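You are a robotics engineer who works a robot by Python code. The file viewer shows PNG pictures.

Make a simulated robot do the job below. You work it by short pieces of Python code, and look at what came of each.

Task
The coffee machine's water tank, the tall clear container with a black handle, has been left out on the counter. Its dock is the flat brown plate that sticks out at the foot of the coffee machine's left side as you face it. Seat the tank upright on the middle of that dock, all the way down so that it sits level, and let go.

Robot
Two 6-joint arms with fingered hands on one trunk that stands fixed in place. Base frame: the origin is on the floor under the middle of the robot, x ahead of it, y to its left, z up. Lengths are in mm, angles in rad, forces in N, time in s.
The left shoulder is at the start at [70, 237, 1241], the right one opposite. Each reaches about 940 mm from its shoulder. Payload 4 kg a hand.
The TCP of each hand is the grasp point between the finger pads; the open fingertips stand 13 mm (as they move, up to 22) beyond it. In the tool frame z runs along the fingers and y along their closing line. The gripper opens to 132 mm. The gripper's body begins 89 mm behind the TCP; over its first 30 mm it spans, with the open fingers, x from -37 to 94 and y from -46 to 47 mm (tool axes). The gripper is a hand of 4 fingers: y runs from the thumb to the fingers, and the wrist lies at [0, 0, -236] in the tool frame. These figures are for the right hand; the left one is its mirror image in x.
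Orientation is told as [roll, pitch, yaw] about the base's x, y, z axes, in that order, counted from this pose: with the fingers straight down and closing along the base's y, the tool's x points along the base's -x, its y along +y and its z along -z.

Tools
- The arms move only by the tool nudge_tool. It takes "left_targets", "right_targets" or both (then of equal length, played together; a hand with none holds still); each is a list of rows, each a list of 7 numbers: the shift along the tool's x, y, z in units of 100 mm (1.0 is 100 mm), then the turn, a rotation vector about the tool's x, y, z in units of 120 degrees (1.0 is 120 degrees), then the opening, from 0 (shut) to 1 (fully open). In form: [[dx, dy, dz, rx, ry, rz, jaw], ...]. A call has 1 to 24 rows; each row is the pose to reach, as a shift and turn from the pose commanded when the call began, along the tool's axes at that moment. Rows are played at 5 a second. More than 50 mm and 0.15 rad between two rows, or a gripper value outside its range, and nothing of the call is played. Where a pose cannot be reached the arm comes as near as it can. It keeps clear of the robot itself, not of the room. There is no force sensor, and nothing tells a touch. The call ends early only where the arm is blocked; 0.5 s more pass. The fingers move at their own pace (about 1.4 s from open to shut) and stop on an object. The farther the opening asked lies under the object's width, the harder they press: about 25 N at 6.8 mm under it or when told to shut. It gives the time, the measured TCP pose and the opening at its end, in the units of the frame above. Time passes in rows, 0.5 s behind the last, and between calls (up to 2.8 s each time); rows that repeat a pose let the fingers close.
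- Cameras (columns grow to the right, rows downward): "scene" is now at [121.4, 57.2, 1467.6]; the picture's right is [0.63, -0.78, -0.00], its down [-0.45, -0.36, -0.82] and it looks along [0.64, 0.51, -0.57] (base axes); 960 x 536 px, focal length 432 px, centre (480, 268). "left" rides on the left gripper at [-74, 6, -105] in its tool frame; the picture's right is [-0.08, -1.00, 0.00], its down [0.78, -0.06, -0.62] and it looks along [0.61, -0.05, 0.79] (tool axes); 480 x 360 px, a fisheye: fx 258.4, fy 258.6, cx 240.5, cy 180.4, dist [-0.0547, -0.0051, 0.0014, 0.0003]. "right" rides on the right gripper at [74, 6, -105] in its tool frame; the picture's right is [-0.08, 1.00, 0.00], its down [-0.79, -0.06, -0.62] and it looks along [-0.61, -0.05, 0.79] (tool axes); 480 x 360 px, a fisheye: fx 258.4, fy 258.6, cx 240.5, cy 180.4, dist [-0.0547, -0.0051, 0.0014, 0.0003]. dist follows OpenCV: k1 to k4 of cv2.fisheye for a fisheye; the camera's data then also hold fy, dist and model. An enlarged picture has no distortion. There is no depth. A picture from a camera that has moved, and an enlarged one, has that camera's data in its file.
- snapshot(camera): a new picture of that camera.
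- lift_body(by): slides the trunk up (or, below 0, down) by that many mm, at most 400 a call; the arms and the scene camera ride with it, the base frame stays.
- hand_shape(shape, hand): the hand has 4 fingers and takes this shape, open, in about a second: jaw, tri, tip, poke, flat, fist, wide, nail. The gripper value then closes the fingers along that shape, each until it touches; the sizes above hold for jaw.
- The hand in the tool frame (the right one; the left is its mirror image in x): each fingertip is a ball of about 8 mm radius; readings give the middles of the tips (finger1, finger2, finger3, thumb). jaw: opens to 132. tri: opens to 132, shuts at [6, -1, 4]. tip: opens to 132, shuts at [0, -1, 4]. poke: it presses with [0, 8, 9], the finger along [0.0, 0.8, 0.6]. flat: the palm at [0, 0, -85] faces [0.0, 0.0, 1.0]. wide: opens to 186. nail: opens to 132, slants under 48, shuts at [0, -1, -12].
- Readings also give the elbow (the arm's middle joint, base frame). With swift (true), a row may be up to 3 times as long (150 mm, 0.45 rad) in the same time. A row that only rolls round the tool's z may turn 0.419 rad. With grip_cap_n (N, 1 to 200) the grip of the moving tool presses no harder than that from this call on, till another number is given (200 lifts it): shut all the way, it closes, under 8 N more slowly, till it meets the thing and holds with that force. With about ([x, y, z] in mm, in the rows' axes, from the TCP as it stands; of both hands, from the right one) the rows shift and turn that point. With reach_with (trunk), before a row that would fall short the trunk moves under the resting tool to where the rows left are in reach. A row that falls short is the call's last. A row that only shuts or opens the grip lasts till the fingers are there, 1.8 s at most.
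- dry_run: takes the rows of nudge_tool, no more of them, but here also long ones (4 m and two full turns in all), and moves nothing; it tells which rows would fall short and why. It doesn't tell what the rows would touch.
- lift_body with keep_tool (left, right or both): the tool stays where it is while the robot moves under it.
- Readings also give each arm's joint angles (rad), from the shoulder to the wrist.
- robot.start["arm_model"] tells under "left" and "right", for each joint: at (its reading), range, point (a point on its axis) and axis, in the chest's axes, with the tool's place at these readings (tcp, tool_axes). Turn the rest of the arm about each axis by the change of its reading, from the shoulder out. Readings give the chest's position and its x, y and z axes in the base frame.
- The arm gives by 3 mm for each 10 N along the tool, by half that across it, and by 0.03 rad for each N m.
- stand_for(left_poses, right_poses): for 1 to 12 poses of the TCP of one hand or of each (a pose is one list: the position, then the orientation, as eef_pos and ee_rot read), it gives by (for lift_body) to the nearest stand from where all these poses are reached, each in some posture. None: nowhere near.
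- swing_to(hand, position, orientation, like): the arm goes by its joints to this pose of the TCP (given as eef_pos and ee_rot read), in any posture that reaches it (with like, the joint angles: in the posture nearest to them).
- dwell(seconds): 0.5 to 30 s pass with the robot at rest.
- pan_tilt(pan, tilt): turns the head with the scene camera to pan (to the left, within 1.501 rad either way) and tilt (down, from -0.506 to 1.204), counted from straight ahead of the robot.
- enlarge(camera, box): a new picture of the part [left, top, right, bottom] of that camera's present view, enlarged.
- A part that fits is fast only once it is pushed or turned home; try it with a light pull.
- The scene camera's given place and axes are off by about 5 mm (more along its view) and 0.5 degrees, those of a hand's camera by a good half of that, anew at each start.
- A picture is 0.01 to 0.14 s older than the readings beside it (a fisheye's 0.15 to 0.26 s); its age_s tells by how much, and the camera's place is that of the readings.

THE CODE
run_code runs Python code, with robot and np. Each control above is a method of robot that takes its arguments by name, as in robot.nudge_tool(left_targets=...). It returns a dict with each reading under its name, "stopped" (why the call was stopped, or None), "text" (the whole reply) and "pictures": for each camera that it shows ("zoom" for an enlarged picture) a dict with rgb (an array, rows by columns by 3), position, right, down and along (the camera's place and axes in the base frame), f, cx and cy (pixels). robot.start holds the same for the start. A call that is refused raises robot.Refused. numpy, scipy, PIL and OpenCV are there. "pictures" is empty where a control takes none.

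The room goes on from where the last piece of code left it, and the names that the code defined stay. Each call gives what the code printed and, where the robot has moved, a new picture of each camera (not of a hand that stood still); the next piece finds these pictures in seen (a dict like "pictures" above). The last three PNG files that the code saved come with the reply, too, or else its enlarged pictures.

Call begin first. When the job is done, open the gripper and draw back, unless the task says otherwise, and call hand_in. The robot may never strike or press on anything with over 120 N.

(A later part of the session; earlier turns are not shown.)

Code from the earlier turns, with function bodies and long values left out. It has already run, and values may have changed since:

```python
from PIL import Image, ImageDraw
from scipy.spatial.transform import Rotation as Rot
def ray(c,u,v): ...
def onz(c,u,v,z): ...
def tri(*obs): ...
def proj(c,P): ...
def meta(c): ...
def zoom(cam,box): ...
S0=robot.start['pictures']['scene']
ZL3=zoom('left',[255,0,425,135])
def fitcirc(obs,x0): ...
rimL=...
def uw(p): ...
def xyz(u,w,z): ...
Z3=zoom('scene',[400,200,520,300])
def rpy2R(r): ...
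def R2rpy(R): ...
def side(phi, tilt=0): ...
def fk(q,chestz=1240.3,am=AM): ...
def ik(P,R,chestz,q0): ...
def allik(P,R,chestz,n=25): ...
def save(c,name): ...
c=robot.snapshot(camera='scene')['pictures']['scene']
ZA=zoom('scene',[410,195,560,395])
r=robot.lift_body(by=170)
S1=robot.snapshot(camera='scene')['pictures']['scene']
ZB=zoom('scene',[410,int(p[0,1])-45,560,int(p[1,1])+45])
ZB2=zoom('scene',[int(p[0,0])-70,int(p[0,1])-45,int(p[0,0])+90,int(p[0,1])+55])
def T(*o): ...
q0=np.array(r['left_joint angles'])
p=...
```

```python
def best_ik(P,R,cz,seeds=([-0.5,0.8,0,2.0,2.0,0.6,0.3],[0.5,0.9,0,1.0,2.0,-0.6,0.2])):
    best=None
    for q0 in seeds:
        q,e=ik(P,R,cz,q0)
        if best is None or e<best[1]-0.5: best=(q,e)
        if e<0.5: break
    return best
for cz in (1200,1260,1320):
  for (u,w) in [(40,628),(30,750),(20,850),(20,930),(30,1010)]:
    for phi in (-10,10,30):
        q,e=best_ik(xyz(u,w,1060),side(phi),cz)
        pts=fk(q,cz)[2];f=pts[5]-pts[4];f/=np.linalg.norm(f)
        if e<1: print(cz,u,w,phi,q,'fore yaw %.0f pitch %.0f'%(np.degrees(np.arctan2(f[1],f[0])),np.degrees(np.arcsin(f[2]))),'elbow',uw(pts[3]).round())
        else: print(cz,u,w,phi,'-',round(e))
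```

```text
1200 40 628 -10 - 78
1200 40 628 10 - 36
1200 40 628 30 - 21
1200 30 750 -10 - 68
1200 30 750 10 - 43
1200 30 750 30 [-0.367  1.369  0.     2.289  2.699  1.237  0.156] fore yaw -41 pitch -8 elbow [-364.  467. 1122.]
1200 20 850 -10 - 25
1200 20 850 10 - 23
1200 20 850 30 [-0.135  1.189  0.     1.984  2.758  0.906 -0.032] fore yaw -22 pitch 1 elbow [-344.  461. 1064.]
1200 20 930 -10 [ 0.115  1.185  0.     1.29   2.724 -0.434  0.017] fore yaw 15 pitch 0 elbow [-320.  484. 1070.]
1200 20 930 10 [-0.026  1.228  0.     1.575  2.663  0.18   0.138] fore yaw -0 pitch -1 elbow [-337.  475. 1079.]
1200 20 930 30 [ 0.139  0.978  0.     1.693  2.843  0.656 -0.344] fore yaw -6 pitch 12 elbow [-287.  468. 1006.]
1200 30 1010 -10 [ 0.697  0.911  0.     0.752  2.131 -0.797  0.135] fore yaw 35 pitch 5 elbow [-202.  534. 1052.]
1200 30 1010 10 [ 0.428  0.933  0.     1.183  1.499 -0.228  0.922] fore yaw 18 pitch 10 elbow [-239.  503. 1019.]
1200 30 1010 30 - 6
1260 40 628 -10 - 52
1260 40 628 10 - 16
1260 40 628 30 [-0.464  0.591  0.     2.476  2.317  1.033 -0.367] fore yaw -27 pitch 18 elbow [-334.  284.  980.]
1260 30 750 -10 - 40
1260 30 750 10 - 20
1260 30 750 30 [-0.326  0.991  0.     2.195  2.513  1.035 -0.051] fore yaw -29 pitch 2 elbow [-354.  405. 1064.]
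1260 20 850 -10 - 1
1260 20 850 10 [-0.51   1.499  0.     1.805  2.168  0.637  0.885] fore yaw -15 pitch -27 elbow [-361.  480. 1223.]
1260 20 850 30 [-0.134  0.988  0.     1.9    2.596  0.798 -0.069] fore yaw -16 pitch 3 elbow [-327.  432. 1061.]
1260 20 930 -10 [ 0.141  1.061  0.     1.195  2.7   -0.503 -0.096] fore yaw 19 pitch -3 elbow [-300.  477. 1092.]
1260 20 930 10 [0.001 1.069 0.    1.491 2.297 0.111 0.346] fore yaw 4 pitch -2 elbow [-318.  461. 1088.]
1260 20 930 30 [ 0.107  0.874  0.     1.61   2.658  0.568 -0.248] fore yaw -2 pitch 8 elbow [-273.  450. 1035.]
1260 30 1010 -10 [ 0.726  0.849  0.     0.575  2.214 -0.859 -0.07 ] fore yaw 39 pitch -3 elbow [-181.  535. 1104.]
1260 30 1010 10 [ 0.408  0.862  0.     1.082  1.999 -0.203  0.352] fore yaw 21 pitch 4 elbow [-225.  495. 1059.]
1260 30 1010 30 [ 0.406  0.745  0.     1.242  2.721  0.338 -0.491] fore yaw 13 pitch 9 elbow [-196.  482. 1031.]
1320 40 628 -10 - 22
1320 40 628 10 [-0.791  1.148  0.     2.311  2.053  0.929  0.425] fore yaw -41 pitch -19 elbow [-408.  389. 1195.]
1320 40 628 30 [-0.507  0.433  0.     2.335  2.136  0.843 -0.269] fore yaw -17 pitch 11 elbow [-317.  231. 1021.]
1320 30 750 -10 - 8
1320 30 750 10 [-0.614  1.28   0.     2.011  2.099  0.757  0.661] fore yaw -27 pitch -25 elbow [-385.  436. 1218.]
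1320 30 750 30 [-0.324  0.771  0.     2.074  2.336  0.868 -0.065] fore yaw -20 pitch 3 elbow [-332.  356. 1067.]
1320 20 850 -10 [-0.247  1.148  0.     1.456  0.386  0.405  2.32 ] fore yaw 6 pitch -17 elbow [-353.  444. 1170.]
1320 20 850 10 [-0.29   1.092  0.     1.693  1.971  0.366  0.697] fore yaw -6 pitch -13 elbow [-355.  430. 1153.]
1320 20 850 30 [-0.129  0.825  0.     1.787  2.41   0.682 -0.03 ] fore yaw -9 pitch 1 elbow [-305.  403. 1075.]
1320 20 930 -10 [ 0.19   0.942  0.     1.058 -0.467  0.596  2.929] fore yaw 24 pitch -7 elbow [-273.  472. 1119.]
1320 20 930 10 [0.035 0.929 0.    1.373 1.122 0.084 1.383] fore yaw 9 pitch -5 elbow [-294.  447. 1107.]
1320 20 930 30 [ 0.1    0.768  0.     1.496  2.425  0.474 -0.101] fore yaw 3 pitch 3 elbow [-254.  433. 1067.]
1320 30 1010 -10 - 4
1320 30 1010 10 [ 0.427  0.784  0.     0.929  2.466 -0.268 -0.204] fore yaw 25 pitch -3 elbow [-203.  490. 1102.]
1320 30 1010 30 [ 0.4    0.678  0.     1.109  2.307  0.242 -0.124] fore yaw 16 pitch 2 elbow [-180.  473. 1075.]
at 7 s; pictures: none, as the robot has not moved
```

```python
for P,R in [(xyz(-20,850,1220),side(30)),(xyz(-40,880,1220),side(30))]:
  print(P)
  for q in allik(P,R,1411,14):
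    print(' sol',q)
    for s in np.linspace(0,1,9):
        p,Rr,pts=fk(q0+(q-q0)*s,1411);print('      ',uw(p).round(),uw(pts[5]).round(),uw(pts[3]).round())
```

```text
[ 586.899  615.183 1220.   ]
 sol [-0.387  1.346  0.     1.932 -0.569 -0.923 -2.784]
       [ -67.  675. 1375.] [ -68.  675. 1611.] [-323.  446. 1598.]
       [   5.  694. 1332.] [ -65.  688. 1558.] [-326.  466. 1566.]
       [  68.  710. 1309.] [ -64.  694. 1505.] [-331.  481. 1533.]
       [ 115.  729. 1301.] [ -64.  695. 1452.] [-335.  490. 1498.]
       [ 138.  756. 1300.] [ -65.  690. 1401.] [-340.  495. 1462.]
       [ 135.  788. 1297.] [ -68.  680. 1351.] [-346.  495. 1427.]
       [ 106.  820. 1285.] [ -71.  665. 1304.] [-353.  489. 1391.]
       [  52.  844. 1259.] [ -76.  645. 1260.] [-359.  478. 1358.]
       [ -20.  850. 1220.] [ -81.  622. 1220.] [-366.  463. 1326.]
 sol [-0.388  1.349  0.     1.933  2.573  0.924  0.361]
       [ -67.  675. 1375.] [ -68.  675. 1611.] [-323.  446. 1598.]
       [  14.  592. 1357.] [ -65.  688. 1558.] [-326.  466. 1566.]
       [  75.  536. 1397.] [ -64.  694. 1505.] [-330.  481. 1533.]
       [ 108.  534. 1465.] [ -64.  695. 1452.] [-335.  490. 1498.]
       [ 111.  588. 1521.] [ -65.  690. 1401.] [-340.  495. 1463.]
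       [  88.  680. 1529.] [ -68.  680. 1351.] [-346.  495. 1427.]
       [  49.  776. 1474.] [ -71.  665. 1304.] [-352.  489. 1392.]
       [   9.  841. 1363.] [ -76.  645. 1260.] [-359.  479. 1358.]
       [ -20.  850. 1220.] [ -81.  622. 1220.] [-366.  463. 1327.]
[ 593.97   650.538 1220.   ]
 sol [-0.403  1.4    0.     1.834 -0.589 -0.855 -2.678]
       [ -67.  675. 1375.] [ -68.  675. 1611.] [-323.  446. 1598.]
       [   1.  698. 1335.] [ -67.  690. 1561.] [-326.  465. 1568.]
       [  60.  719. 1312.] [ -67.  700. 1510.] [-329.  480. 1537.]
       [ 103.  744. 1302.] [ -69.  705. 1459.] [-333.  490. 1505.]
       [ 124.  775. 1299.] [ -73.  704. 1408.] [-338.  495. 1471.]
       [ 119.  811. 1294.] [ -78.  698. 1358.] [-344.  496. 1438.]
       [  88.  846. 1281.] [ -85.  687. 1310.] [-350.  492. 1405.]
       [  33.  872. 1256.] [ -92.  672. 1264.] [-357.  483. 1373.]
       [ -40.  880. 1220.] [-101.  652. 1220.] [-365.  470. 1343.]
 sol [-0.405  1.404  0.     1.834  2.553  0.857  0.467]
       [ -67.  675. 1375.] [ -68.  675. 1611.] [-323.  446. 1598.]
       [  14.  598. 1359.] [ -67.  690. 1561.] [-325.  465. 1568.]
       [  77.  550. 1399.] [ -67.  700. 1510.] [-329.  480. 1537.]
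       [ 112.  553. 1464.] [ -69.  705. 1459.] [-333.  490. 1505.]
       [ 115.  611. 1517.] [ -73.  704. 1408.] [-338.  495. 1472.]
       [  91.  704. 1524.] [ -78.  698. 1358.] [-343.  496. 1439.]
       [  48.  801. 1470.] [ -85.  687. 1310.] [-350.  492. 1406.]
       [  -1.  867. 1360.] [ -92.  672. 1264.] [-357.  483. 1374.]
       [ -40.  880. 1220.] [-101.  652. 1220.] [-364.  470. 1344.]
at 7 s; pictures: none, as the robot has not moved
```

```python
def st(r):
    global LAST
    LAST=r
    print('t',r['time_s'],'stopped',r['stopped'],'pos',np.array(r['left_eef_pos']),'uw',uw(r['left_eef_pos']).round(1),'rot',r['left_ee_rot'],'gap',r['left_finger_gap'],'q',r['left_joint angles'],'chest',r['chest position'][2])
def swingq(q):
    cz=LAST['chest position'][2]
    p,R,_=fk(np.array(q,float),cz)
    r=robot.swing_to(hand='left',position=p.tolist(),orientation=R2rpy(R).tolist(),like=[float(x) for x in q]);st(r);return r
st(r)
qa=[0.0,2.05,0,1.85,-1.0,0.35,-1.436]
qb=[0.0,2.05,0,1.85,2.3,0.35,-1.0]
qc=[-0.1,1.9,0,1.85,2.5,0.6,0.4]
qd=[-0.405,1.404,0,1.834,2.553,0.857,0.467]
seq=[q0,qa,qb,qc,qd]
for a,b in zip(seq,seq[1:]):
    print('seg')
    for s in np.linspace(0,1,5):
        p,Rr,pts=fk(np.array(a)+(np.array(b)-a)*s,1411);print('      ',uw(p).round(),uw(pts[5]).round(),uw(pts[3]).round())
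```

```text
t 7.1 stopped None pos [ 432.1  525.  1374. ] uw [ -65.7  676.8 1374. ] rot [-0.001, 0.001, 0.0] gap 131.6 q [0.072, 2.112, 0.0, 1.726, -1.025, 1.562, -1.436] chest 1411.4
seg
       [ -67.  675. 1375.] [ -68.  675. 1611.] [-323.  446. 1598.]
       [  -6.  705. 1367.] [ -61.  673. 1595.] [-322.  451. 1593.]
       [  53.  730. 1377.] [ -54.  670. 1579.] [-322.  455. 1587.]
       [ 104.  749. 1402.] [ -48.  666. 1563.] [-321.  460. 1582.]
       [ 142.  762. 1439.] [ -43.  662. 1547.] [-321.  464. 1577.]
seg
       [ 142.  762. 1439.] [ -43.  662. 1547.] [-321.  464. 1577.]
       [ 175.  715. 1471.] [ -43.  662. 1547.] [-321.  464. 1577.]
       [ 189.  707. 1534.] [ -43.  662. 1547.] [-321.  464. 1577.]
       [ 176.  742. 1587.] [ -43.  662. 1547.] [-321.  464. 1577.]
       [ 144.  798. 1597.] [ -43.  662. 1547.] [-321.  464. 1577.]
seg
       [ 144.  798. 1597.] [ -43.  662. 1547.] [-321.  464. 1577.]
       [ 135.  811. 1585.] [ -44.  667. 1528.] [-323.  471. 1564.]
       [ 123.  825. 1572.] [ -46.  672. 1509.] [-324.  477. 1551.]
       [ 110.  839. 1557.] [ -47.  676. 1489.] [-326.  482. 1537.]
       [  95.  853. 1539.] [ -49.  680. 1469.] [-328.  487. 1524.]
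seg
       [  95.  853. 1539.] [ -49.  680. 1469.] [-328.  487. 1524.]
       [  69.  876. 1464.] [ -59.  685. 1406.] [-336.  496. 1478.]
       [  37.  889. 1385.] [ -71.  683. 1343.] [-344.  496. 1432.]
       [   1.  891. 1303.] [ -85.  672. 1280.] [-354.  487. 1387.]
       [ -40.  880. 1220.] [-101.  652. 1220.] [-364.  470. 1344.]
at 7 s; pictures: none, as the robot has not moved
```

```python
qa=[0.072,2.112,0,1.726,-1.025,0.2,-1.436]
qb=[0.072,2.112,0,1.726,2.3,0.2,-1.0]
qc=[-0.05,2.0,0,1.726,2.5,0.7,0.4]
seq=[q0,qa,qb,qc,qd]
for a,b in zip(seq,seq[1:]):
    print('seg')
    for s in np.linspace(0,1,5):
        p,Rr,pts=fk(np.array(a)+(np.array(b)-a)*s,1411);print('      ',uw(p).round(),uw(pts[5]).round(),uw(pts[3]).round())
# general nudge helper
def cur():
    return np.array(LAST['left_eef_pos'],float),rpy2R(LAST['left_ee_rot'])
def rows_for(poses,P0,R0_,jaw):
    rows=[]
    for k,(P,R) in enumerate(poses):
        d=R0_.T@(np.array(P)-P0)/100;rv=Rot.from_matrix(R0_.T@R).as_rotvec()/np.radians(120)
        j=jaw[k] if hasattr(jaw,'__len__') else jaw
        rows.append([float(x) for x in [*d,*rv,j]])
    return rows
P0,Rc=cur();pm,Rm,_=fk(q0,1411.4)
poses=[]
for s in np.linspace(0,1,13)[1:]:
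    p,R,_=fk(q0+(np.array(qa)-q0)*s,1411.4);poses.append((p+(P0-pm),R))
rows=rows_for(poses,P0,Rc,1.0)
print(robot.dry_run(left_targets=rows)['text'])
```

```text
seg
       [ -67.  675. 1375.] [ -68.  675. 1611.] [-323.  446. 1598.]
       [  -5.  723. 1389.] [ -68.  675. 1611.] [-323.  446. 1598.]
       [  51.  766. 1428.] [ -68.  675. 1611.] [-323.  446. 1598.]
       [  93.  798. 1488.] [ -68.  675. 1611.] [-323.  446. 1598.]
       [ 116.  816. 1562.] [ -68.  675. 1611.] [-323.  446. 1598.]
seg
       [ 116.  816. 1562.] [ -68.  675. 1611.] [-323.  446. 1598.]
       [ 137.  788. 1578.] [ -67.  675. 1611.] [-323.  446. 1598.]
       [ 145.  779. 1614.] [ -68.  675. 1611.] [-323.  446. 1598.]
       [ 134.  793. 1647.] [ -68.  675. 1611.] [-323.  446. 1598.]
       [ 111.  823. 1656.] [ -68.  675. 1611.] [-323.  446. 1598.]
seg
       [ 111.  823. 1656.] [ -68.  675. 1611.] [-323.  446. 1598.]
       [ 102.  836. 1657.] [ -67.  683. 1592.] [-322.  454. 1588.]
       [  87.  850. 1656.] [ -66.  690. 1573.] [-322.  462. 1579.]
       [  68.  864. 1652.] [ -66.  696. 1553.] [-321.  468. 1569.]
       [  45.  878. 1644.] [ -66.  702. 1533.] [-321.  474. 1559.]
seg
       [  45.  878. 1644.] [ -66.  702. 1533.] [-321.  474. 1559.]
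       [  31.  903. 1538.] [ -71.  709. 1450.] [-330.  492. 1505.]
       [  12.  912. 1430.] [ -78.  703. 1368.] [-341.  497. 1450.]
       [ -12.  904. 1323.] [ -89.  683. 1291.] [-352.  490. 1396.]
       [ -40.  880. 1220.] [-101.  652. 1220.] [-364.  470. 1344.]
every row is in reach
left fingertips at the last pose, as now bent (base frame): [[676.0, 569.0, 1574.0], [671.0, 566.0, 1552.0], [666.0, 564.0, 1530.0], [655.0, 418.0, 1572.0]]
at 7 s; pictures: scene
```

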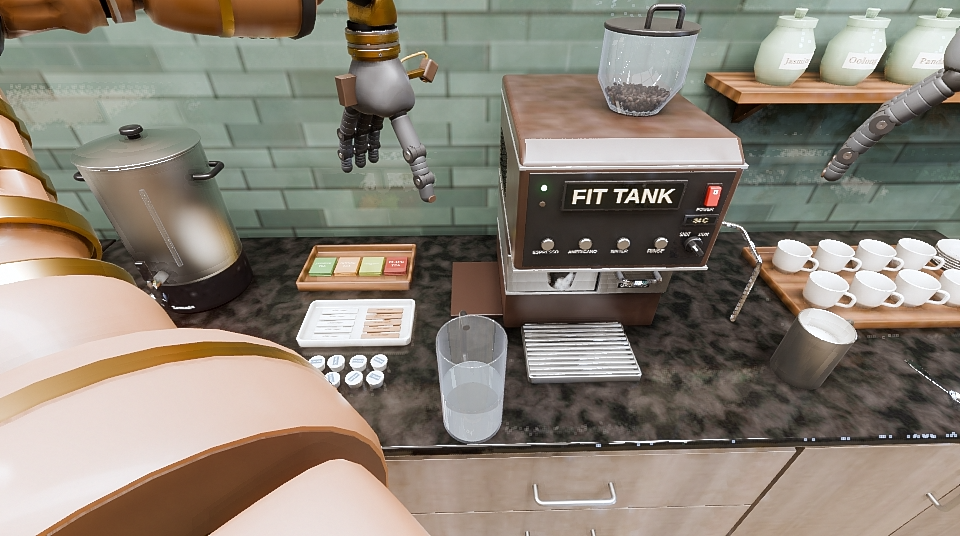

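```python
r=robot.nudge_tool(left_targets=rows);st(r)
r=swingq(qb)
r=swingq(qc)
```

```text
t 10.1 stopped None pos [ 659.3  493.5 1562.2] uw [ 117.2  815.2 1562.2] rot [-0.564, -1.321, 0.446] gap 131.6 q [0.075, 2.112, 0.0, 1.73, -1.051, 0.202, -1.41] chest 1411.3
t 16.2 stopped None pos [ 660.8  504.5 1654.6] uw [ 110.5  824.  1654.6] rot [1.842, 0.794, -1.473] gap 131.6 q [0.073, 2.112, 0.0, 1.726, 2.297, 0.201, -0.995] chest 1411.4
Traceback (most recent call last):
  File "code15", line 4, in <module>
    r=swingq(qc)
  File "code13", line 9, in swingq
    r=robot.swing_to(hand='left',position=p.tolist(),orientation=R2rpy(R).tolist(),like=[float(x) for x in q]);st(r);return r
Refused: it found no way there; nothing moved
at 16 s; pictures: scene, left
```

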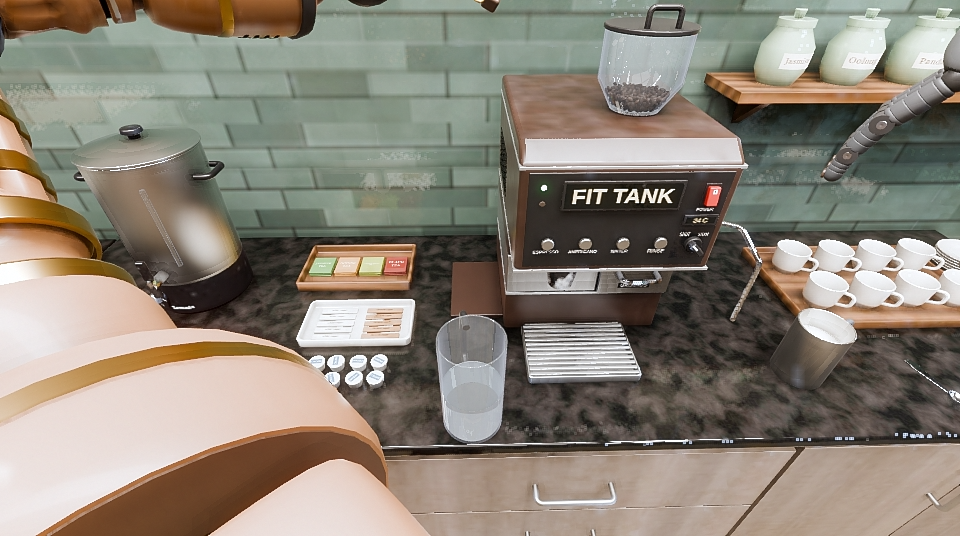

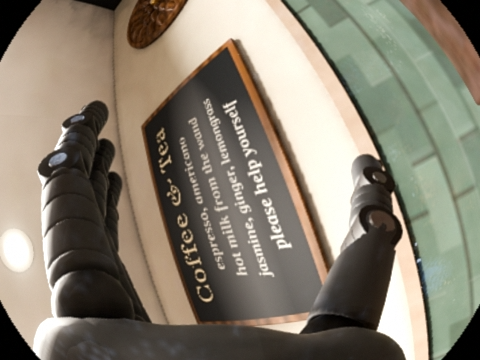

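```python
def jposes(qs,step=0.12,mm=40):
    cz=LAST['chest position'][2];qq=np.array(LAST['left_joint angles'])
    P0,Rc=cur();pm,Rm,_=fk(qq,cz);off=P0-pm;out=[]
    for q in qs:
        q=np.array(q,float);n=1
        while True:
            ps=[fk(qq+(q-qq)*s,cz)[:2] for s in np.linspace(0,1,n+1)]
            if all(np.linalg.norm(a[0]-b[0])<mm and Rot.from_matrix(a[1].T@b[1]).magnitude()<step for a,b in zip(ps,ps[1:])):break
            n+=1
        out+=[(p+off,R) for p,R in ps[1:]];qq=q
    return out
poses=jposes([qc]);print(len(poses))
P0,Rc=cur();rows=rows_for(poses,P0,Rc,1.0)
print(robot.dry_run(left_targets=rows)['text'])
poses2=jposes([qc,qd],0.14,48);print(len(poses2))
print(robot.dry_run(left_targets=rows_for(poses2[:24],P0,Rc,1.0))['text'])
```

```text
15
every row is in reach
left fingertips at the last pose, as now bent (base frame): [[619.0, 632.0, 1699.0], [625.0, 646.0, 1682.0], [631.0, 660.0, 1665.0], [690.0, 533.0, 1608.0]]
23
every row is in reach
left fingertips at the last pose, as now bent (base frame): [[561.0, 717.0, 1243.0], [561.0, 717.0, 1220.0], [561.0, 718.0, 1197.0], [635.0, 587.0, 1220.0]]
at 16 s; pictures: scene
```

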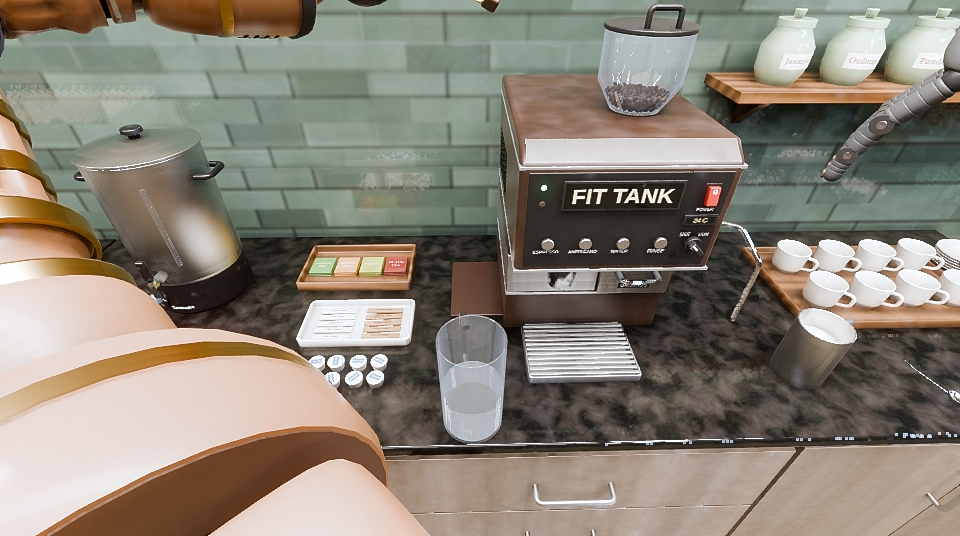

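```python
for p,R in poses2[10:]: print(uw(p+R@np.array([0,-85,5])).round(),end=' ')
print()
r=robot.nudge_tool(left_targets=rows_for(poses2,P0,Rc,1.0));st(r)
```

```text
[ 123.  865. 1591.] [ 121.  865. 1597.] [ 118.  864. 1603.] [ 114.  874. 1564.] [ 110.  881. 1526.] [ 104.  886. 1486.] [  98.  890. 1447.] [  91.  891. 1408.] [  83.  889. 1369.] [  74.  886. 1331.] [  64.  881. 1292.] [  54.  874. 1255.] [  42.  864. 1218.] 
t 21.0 stopped None pos [ 634.1  649.5 1333.1] uw [ -10.9  907.6 1333.1] rot [2.414, -1.366, -1.954] gap 131.6 q [-0.309, 1.569, 0.0, 1.803, 2.536, 0.82, 0.449] chest 1410.5
at 21 s; pictures: scene, left
```

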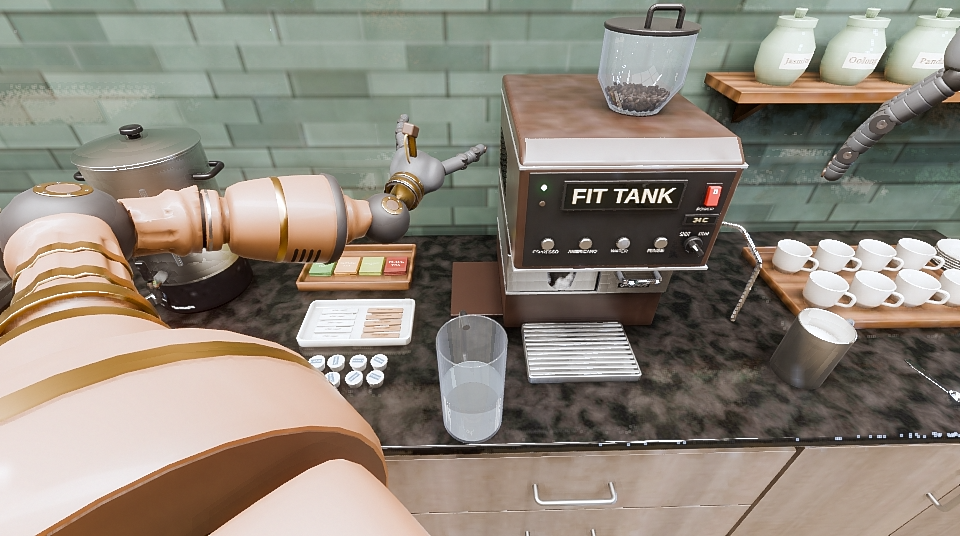

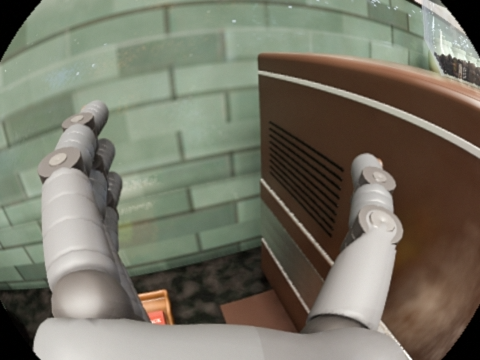

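```python
print(r['text'])
qd2=[-0.36,1.30,0,1.80,2.55,0.83,0.40]
p,R,_=fk(np.array(qd2),1410.5);print(uw(p),R)
r=swingq(qd2)
```

```text
time_s: 21.0
left_eef_pos: [634.1, 649.5, 1333.1]
left_ee_rot: [2.414, -1.366, -1.954]
left_finger_gap: 131.6
left_shape: jaw
left_fingertips: [[-22.9, 73.6, 4.8], [0.1, 75.3, 5.1], [22.4, 74.8, 5.1], [0.0, -76.3, 3.4]]
left_joint angles: [-0.309, 1.569, 0.0, 1.803, 2.536, 0.82, 0.449]
left_elbow: [100.3, 597.6, 1396.7]
left hand out of reach, approached as far as the arm can: row 21 (row 21: the arm can't take that pose from this posture; short by 33.0 mm and 0.052 rad)
right_eef_pos: [665.9, 3.8, 1454.6]
right_ee_rot: [0.0, -0.001, 0.001]
right_finger_gap: 131.8
right_shape: jaw
right_fingertips: [[23.0, 74.2, 4.7], [0.0, 74.3, 4.7], [-23.1, 74.7, 5.1], [0.6, -75.4, 3.8]]
right_joint angles: [1.979, -0.351, 0.0, 0.059, 0.152, -2.012, -1.182]
right_elbow: [364.8, -114.2, 1572.9]
left joints allow a turn about the tool's z of: [3.491, -2.618]
trunk travel left (down, up): [-894.0, 46.0]
chest position: [0.7, 1.2, 1410.5]
chest axes: [[1.0, 0.0001, -0.0003], [-0.0001, 1.0, 0.0001], [0.0003, -0.0001, 1.0]]
head pan, tilt: [0.752, 0.651]
[ -54.453  884.339 1197.459] [[-0.005 -0.538  0.843]
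 [-0.029  0.843  0.537]
 [-1.    -0.022 -0.02 ]]
t 23.0 stopped None pos [ 585.8  662.8 1197.3] uw [ -54.4  882.9 1197.3] rot [-0.845, -1.546, 1.409] gap 131.6 q [-0.374, 1.314, 0.0, 1.801, 2.539, 0.833, 0.422] chest 1410.6
at 23 s; pictures: scene, left
```

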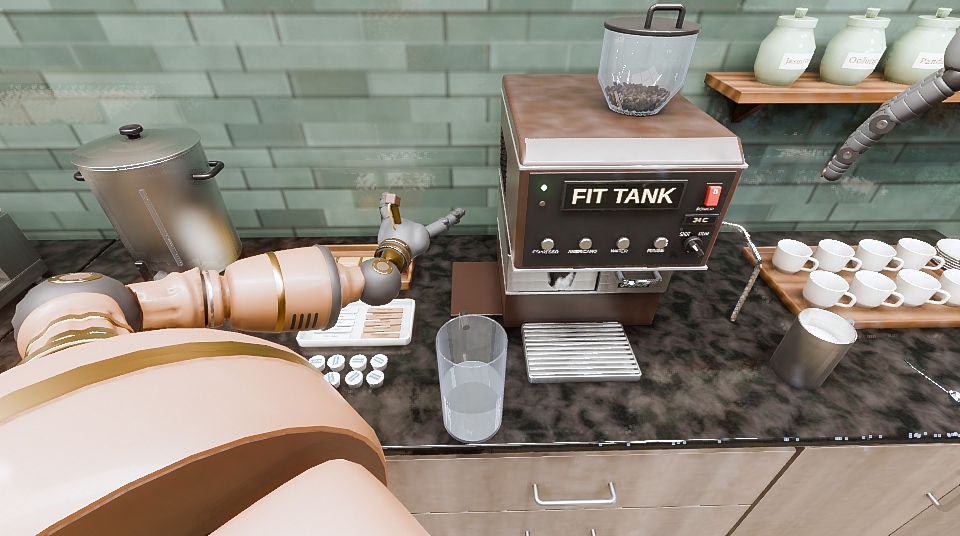

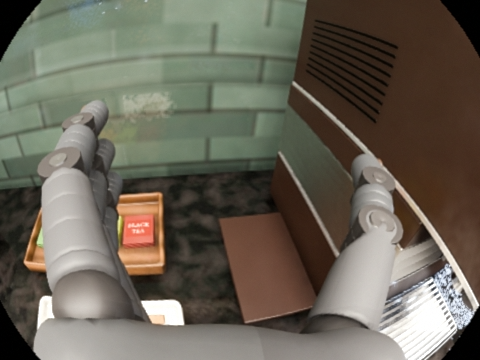

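```python
L1=seen['left']
ZD=zoom('left',[200,195,335,330]);print(meta(ZD))
ZM=zoom('left',[240,60,420,280]);
```

```text
{'position': array([ 494.7,  614.8, 1274.1]), 'right': array([ 0.531, -0.842,  0.097]), 'down': array([-0.492, -0.399, -0.773]), 'along': array([ 0.69 ,  0.363, -0.627]), 'f': 725.8, 'cx': 141.8, 'cy': -41.4, 'age_s': 0.217}
at 23 s; pictures: 035_zoom.png, 036_zoom.png
```

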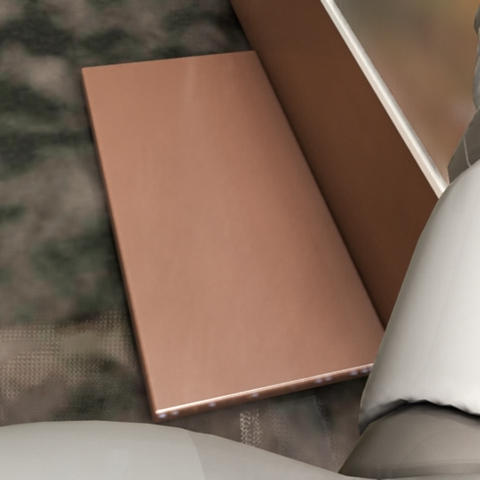

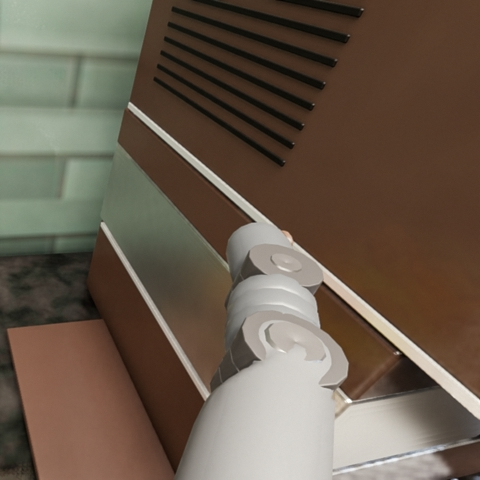

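```python
print('BL',T((ZD,82,68),(ZB2,302,115),(Z3,265,164)))
print('BR',T((ZD,255,51),(ZB2,543,112),(Z3,526,152)))
print('FL',T((ZD,156,412),(ZB2,291,398),(Z3,259,430)))
for z in (893,897,901,905):
    print(z,[uw(onz(ZD,*p,z)).round(1) for p in [(82,68),(255,51),(156,412),(385,332),(372,364)]])
print('low trim back',T((ZM,102,224),(ZB2,556,2)))
```

```text
BL (array([  -8.3, 1128. ,  891.6]), array([5.3, 2. , 3.4]))
BR (array([ 122.4, 1130.5,  888.5]), array([4.2, 1.6, 2.9]))
FL (array([ -9.2, 904.6, 894.9]), array([4.4, 1.7, 2.7]))
893 [array([ -13.5, 1123.2,  893. ]), array([ 115.7, 1122.6,  893. ]), array([-13.2, 903.6, 893. ]), array([115.7, 917.6, 893. ]), array([101.1, 904.1, 893. ])]
897 [array([ -14.2, 1119.6,  897. ]), array([ 113.6, 1119. ,  897. ]), array([-13.9, 902.4, 897. ]), array([113.5, 916.2, 897. ]), array([ 99.2, 902.8, 897. ])]
901 [array([ -15. , 1116.1,  901. ]), array([ 111.5, 1115.5,  901. ]), array([-14.7, 901.1, 901. ]), array([111.4, 914.8, 901. ]), array([ 97.2, 901.6, 901. ])]
905 [array([ -15.7, 1112.5,  905. ]), array([ 109.4, 1112. ,  905. ]), array([-15.4, 899.9, 905. ]), array([109.3, 913.4, 905. ]), array([ 95.3, 900.3, 905. ])]
low trim back (array([ 134.7, 1209.7,  947.1]), array([32.8, 32.8]))
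at 23 s; pictures: none, as the robot has not moved
```

```python
from scipy.spatial.transform import Slerp
def path(wps,mm=30,rad=0.08,start=None):
    P,R=start if start is not None else cur();out=[]
    for Pn,Rn in wps:
        Pn=np.array(Pn,float);a=Rot.from_matrix(R.T@Rn).as_rotvec()
        n=int(max(1,np.ceil(np.linalg.norm(Pn-P)/mm),np.ceil(np.linalg.norm(a)/rad)))
        for s in np.linspace(0,1,n+1)[1:]:
            out.append((P+(Pn-P)*s,R@Rot.from_rotvec(a*s).as_matrix()))
        P,R=Pn,Rn
    return out
def sim(poses,cz=None,q=None,every=2):
    cz=cz or LAST['chest position'][2];q=np.array(LAST['left_joint angles']) if q is None else q
    for k,(P,R) in enumerate(poses):
        q,e=ik(P,R,cz,q)
        if k%every==0 or k==len(poses)-1 or e>1:
            pts=fk(q,cz)[2];print(k,uw(P).round(),q.round(2),'err %.1f'%e,'wrist',uw(pts[5]).round(),'elbow',uw(pts[3]).round())
    return q
def go(poses,jaw,**kw):
    for i in range(0,len(poses),24):
        P0,Rc=cur();j=jaw[i:i+24] if hasattr(jaw,'__len__') else jaw
        r=robot.nudge_tool(left_targets=rows_for(poses[i:i+24],P0,Rc,j),**kw);st(r)
        extra=[l for l in r['text'].split('\n') if 'reach' in l or 'block' in l or 'short' in l]
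        if extra or r['stopped']: print(extra);break
    return r
TK=np.array([470.,418,0])
cz=1452
start=(cur()[0]+[0,0,cz-1410.6],cur()[1])
ps=path([(xyz(-30,830,1190),side(32)),(xyz(0,700,1180),side(25)),(TK+[0,0,1180]-50*side(15)[:,2],side(15))],start=start)
q=sim(ps,cz)
ps2=path([(TK+[0,0,1010]-20*side(10)[:,2],side(10))],start=ps[-1]);sim(ps2,cz,q)
```

```text
0 [ -46.  865. 1222.] [-0.36  1.21  0.    1.83  2.49  0.84  0.35] err 0.0 wrist [ -99.  635. 1225.] elbow [-366.  444. 1324.]
2 [ -30.  830. 1190.] [-0.34  1.03  0.    1.87  2.37  0.84  0.24] err 0.0 wrist [ -83.  600. 1190.] elbow [-359.  411. 1268.]
4 [ -18.  778. 1186.] [-0.47  1.06  0.    2.01  2.32  0.92  0.29] err 0.0 wrist [ -82.  551. 1186.] elbow [-376.  401. 1281.]
6 [  -6.  726. 1182.] [-0.57  1.03  0.    2.13  2.24  0.97  0.28] err 0.0 wrist [ -81.  502. 1182.] elbow [-387.  383. 1281.]
8 [   3.  671. 1180.] [-0.69  1.01  0.    2.24  2.15  0.99  0.3 ] err 0.0 wrist [ -87.  453. 1180.] elbow [-401.  364. 1286.]
10 [   9.  613. 1180.] [-0.82  0.99  0.    2.34  2.01  0.98  0.33] err 0.0 wrist [-100.  404. 1180.] elbow [-417.  341. 1296.]
11 [  12.  585. 1180.] [-0.88  0.95  0.    2.38  1.94  0.94  0.33] err 0.0 wrist [-106.  380. 1180.] elbow [-424.  321. 1295.]
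0 [  14.  589. 1152.] [-0.83  0.8   0.    2.29  1.84  0.79  0.35] err 0.0 wrist [-107.  386. 1152.] elbow [-416.  283. 1261.]
2 [  19.  598. 1095.] [-0.74  0.61  0.    2.11  1.59  0.59  0.51] err 0.0 wrist [-108.  399. 1095.] elbow [-388.  240. 1215.]
4 [  23.  607. 1038.] [-0.65  0.5   0.    1.9   1.24  0.49  0.81] err 0.0 wrist [-110.  412. 1038.] elbow [-356.  220. 1182.]
5 [  25.  612. 1010.] [-0.6   0.45  0.    1.79  1.04  0.48  0.99] err 0.0 wrist [-110.  418. 1010.] elbow [-339.  217. 1168.]
at 23 s; pictures: none, as the robot has not moved
```

```python
r=robot.lift_body(by=40);st(r)
ps=path([(xyz(-30,830,1195),side(32)),(xyz(0,700,1185),side(25)),(TK+[0,0,1185]-60*side(15)[:,2],side(15))])
r=go(ps,1.0)
r=robot.hand_shape(shape='wide',hand='left');st(r);print(r['left_fingertips'])
```

```text
t 24.1 stopped None pos [ 588.1  663.6 1237.3] uw [ -53.4  885.1 1237.3] rot [-0.847, -1.545, 1.412] gap 131.6 q [-0.37, 1.309, 0.0, 1.799, 2.539, 0.831, 0.417] chest 1451.5
t 27.3 stopped None pos [ 411.   405.  1187.5] uw [   4.2  577.  1187.5] rot [-1.301, -1.563, 1.565] gap 131.6 q [-0.951, 1.045, 0.0, 2.424, 1.941, 1.054, 0.379] chest 1451.5
t 28.2 stopped None pos [ 411.1  405.  1187.6] uw [   4.3  577.1 1187.6] rot [-1.351, -1.566, 1.616] gap 184.2 q [-0.951, 1.047, 0.0, 2.424, 1.941, 1.054, 0.379] chest 1451.5
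[[-22.3, 102.1, -12.8], [0.2, 101.9, -12.8], [23.0, 100.7, -12.1], [0.6, -101.2, -15.3]]
at 28 s; pictures: scene, right, left
```

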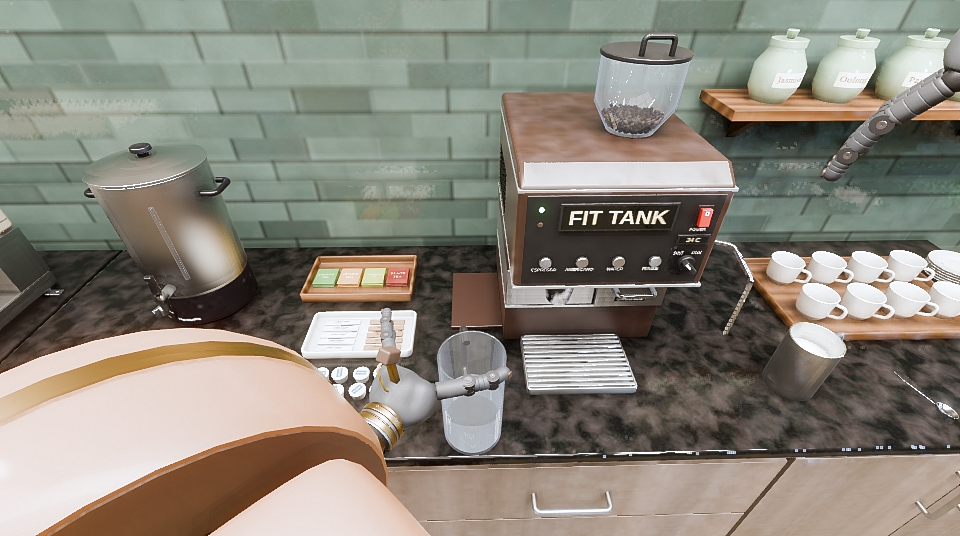

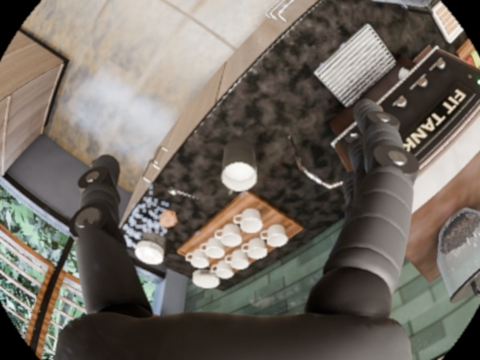

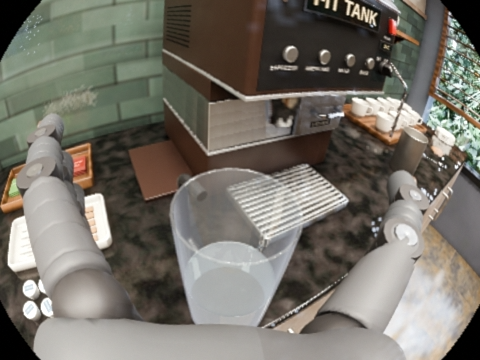

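```python
L2=seen['left']
ZT=zoom('left',[155,160,320,325]);print(meta(ZT))
ZD2=zoom('left',[115,120,225,215]);print(meta(ZD2))
def circ(c,r,n=48): return np.array([[c[0]+r*np.cos(a),c[1]+r*np.sin(a),c[2]] for a in np.linspace(0,2*np.pi,n+1)])
def overlay(c,curves,name,s=2):
    im=Image.fromarray(c['rgb']);im=im.resize((im.width*s,im.height*s),Image.BICUBIC);d=ImageDraw.Draw(im)
    for P,col in curves:
        p=proj(c,P)*s;d.line([tuple(x) for x in p],fill=col,width=1)
    im.save(name)
overlay(ZT,[(circ([472.5,415.2,1101],59.3),'red'),(circ([472.5,415.2,883],59.3),'blue')],'o1.png')
```

```text
{'position': array([ 307.2,  384.5, 1262.1]), 'right': array([ 0.263, -0.961,  0.085]), 'down': array([-0.578, -0.228, -0.783]), 'along': array([ 0.772,  0.157, -0.616]), 'f': 623.2, 'cx': 249.5, 'cy': 54.7, 'age_s': 0.215}
{'position': array([ 307.2,  384.5, 1262.1]), 'right': array([ 0.263, -0.961,  0.085]), 'down': array([-0.578, -0.228, -0.783]), 'along': array([ 0.772,  0.157, -0.616]), 'f': 978.7, 'cx': 538.5, 'cy': 296.4, 'age_s': 0.215}
at 28 s; pictures: o1.png
```

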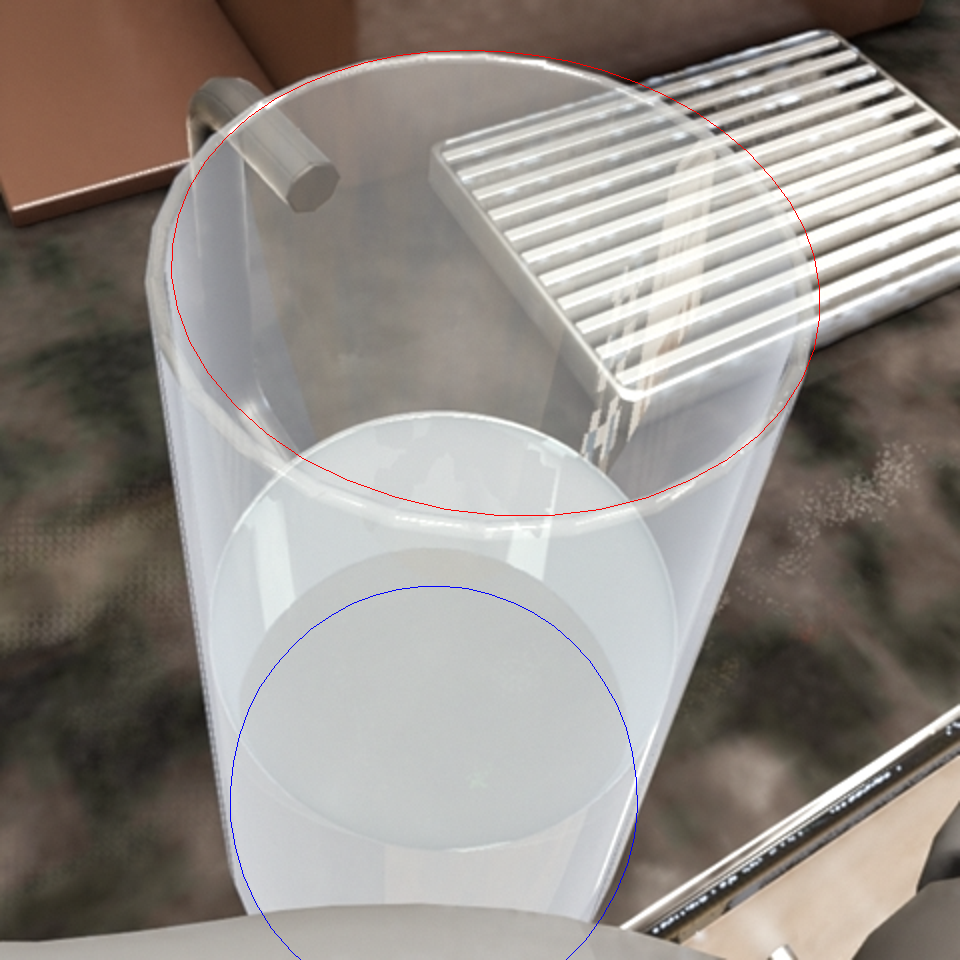

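```python
rimT=[(u/2,v/2) for u,v in [(147,285),(155,215),(215,130),(330,68),(450,51),(580,65),(700,120),(790,210),(820,300),(805,390),(740,465),(640,520),(520,538),(400,525),(280,482),(180,395)]]
x,res=fitcirc([(ZT,rimT),(ZL3,rimL)],[470,415,1101,60]);print(x,res,uw([x[0],x[1],0]))
print('handle root',tri((ZT,313/2,186/2),(ZL3,117,226)))
overlay(ZT,[(circ(x[:3],x[3]),'red'),(circ([x[0],x[1],890],x[3]),'blue'),(circ([x[0],x[1],975],x[3]-3),'green')],'o1.png')
dock=lambda u0,u1,w0,w1,z: np.array([xyz(u0,w0,z),xyz(u1,w0,z),xyz(u1,w1,z),xyz(u0,w1,z),xyz(u0,w0,z)])
overlay(ZD2,[(dock(-14,114,902.5,1119.5,897),'red'),(dock(-7,121,903,1118,897),'blue')],'o2.png')
```

```text
[ 470.451  416.272 1100.773   60.36 ] [ 1.2  1.7  1.6  1.4  0.5  1.   0.1  0.1  0.2  0.6  0.3  0.9  0.8  1.
  1.8  2.3  0.2  0.6  0.1 -0.   0.3 -2.4 -2.  -1.9 -1.7 -1.8 -2.2 -2.
 -1.7 -1.1] [ 38.311 627.008   0.   ]
handle root (array([ 505.034,  463.896, 1071.596]), [1.746712804940971, 1.7467128049410385])
at 28 s; pictures: o1.png, o2.png
```

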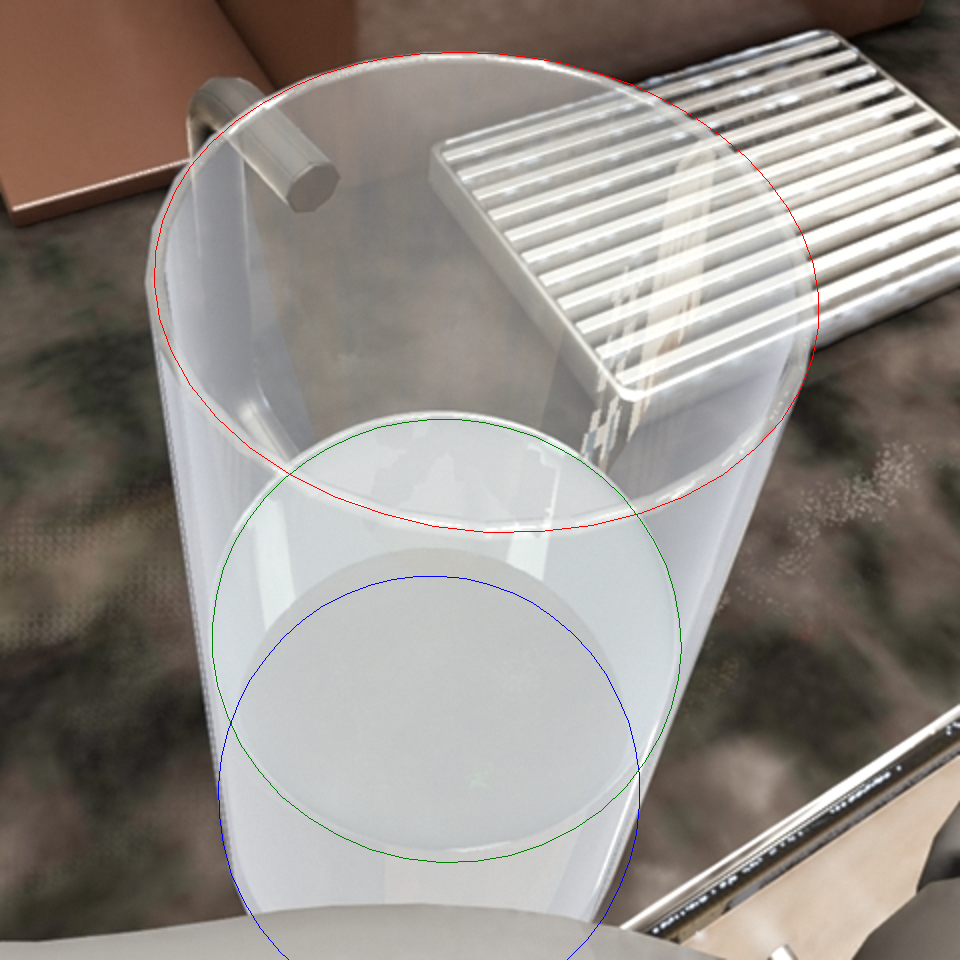

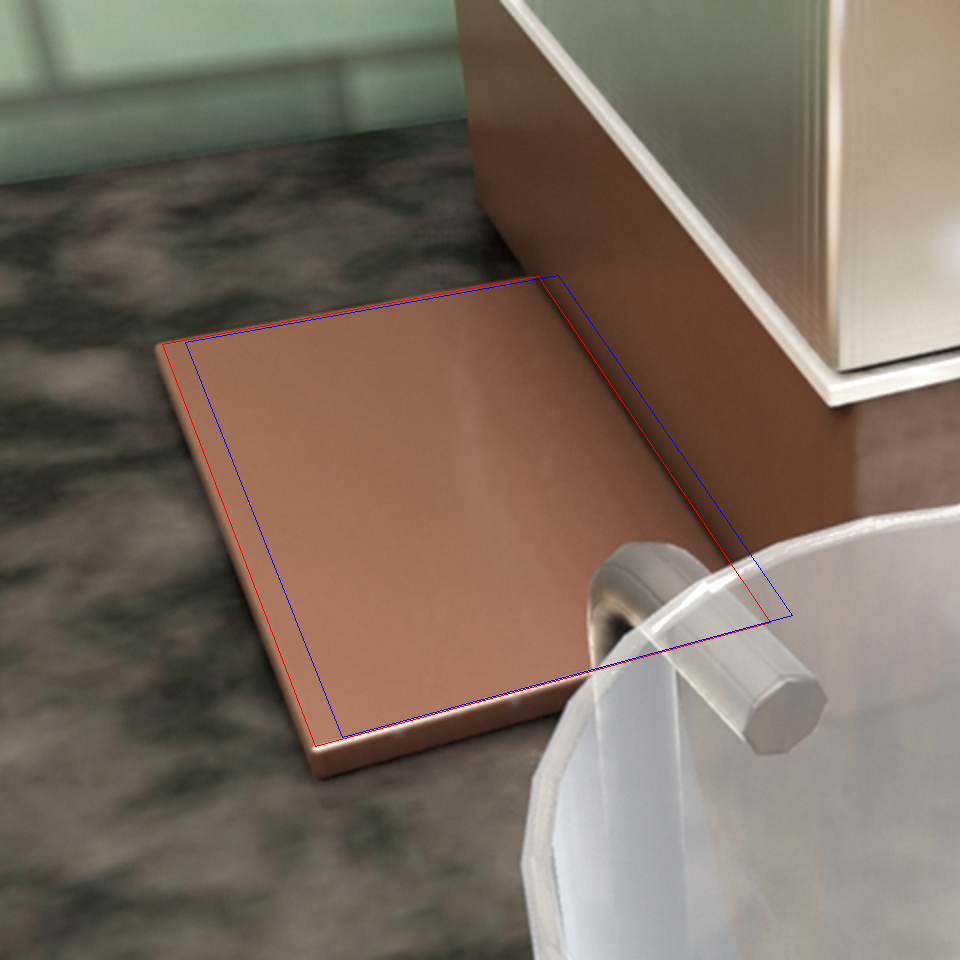

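```python
TK=np.array([470.3,416.7,0]);Rg=side(8)
ps=path([(TK+[0,0,1150]-50*side(13)[:,2],side(13)),(TK+[0,0,1010]-40*Rg[:,2],Rg)],mm=20)
sim(ps,every=3)
P0,Rc=cur();print(robot.dry_run(left_targets=rows_for(ps,P0,Rc,1.0))['text'])
r=go(ps,1.0)
```

```text
0 [   8.  581. 1169.] [-0.9   0.93  0.    2.36  1.88  0.91  0.38] err 0.0 wrist [-114.  378. 1169.] elbow [-427.  313. 1293.]
3 [  12.  587. 1115.] [-0.81  0.71  0.    2.18  1.66  0.67  0.49] err 0.0 wrist [-118.  390. 1115.] elbow [-407.  257. 1241.]
6 [  13.  591. 1062.] [-0.74  0.57  0.    2.01  1.35  0.54  0.74] err 0.0 wrist [-123.  398. 1063.] elbow [-382.  227. 1208.]
9 [  14.  595. 1010.] [-0.66  0.48  0.    1.81  0.98  0.51  1.07] err 0.0 wrist [-128.  407. 1010.] elbow [-355.  213. 1181.]
every row is in reach
left fingertips at the last pose, as now bent (base frame): [[404.0, 508.0, 1032.0], [404.0, 508.0, 1009.0], [405.0, 507.0, 986.0], [430.0, 306.0, 1009.0]]
t 30.6 stopped None pos [ 429.2  407.5 1008.1] uw [  15.3  591.6 1008.1] rot [-0.881, -1.566, 1.019] gap 185.2 q [-0.658, 0.466, 0.0, 1.817, 0.969, 0.501, 1.065] chest 1451.5
at 31 s; pictures: scene, left
```

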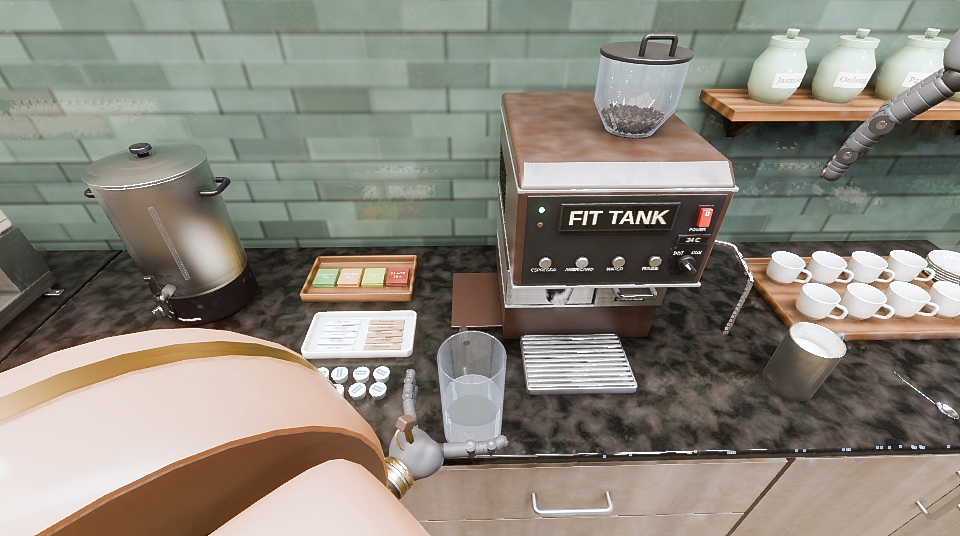

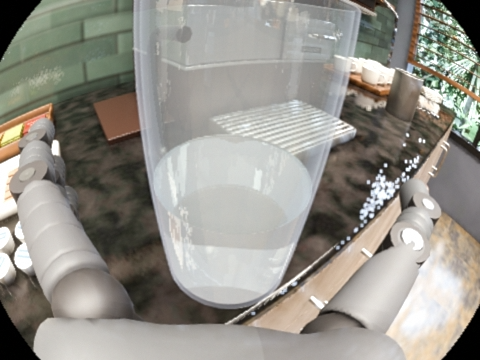

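```python
L3=seen['left']
ZF=zoom('left',[135,125,330,320])
overlay(ZF,[(circ([470.3,416.7,885],61),'blue'),(circ([470.3,416.7,978],58),'green')],'o1.png')
overlay(L3,[(circ([470.3,416.7,z],61.5),'red') for z in (885,950,1010,1060,1101)],'o2.png')
```

```text
at 31 s; pictures: o1.png, o2.png
```

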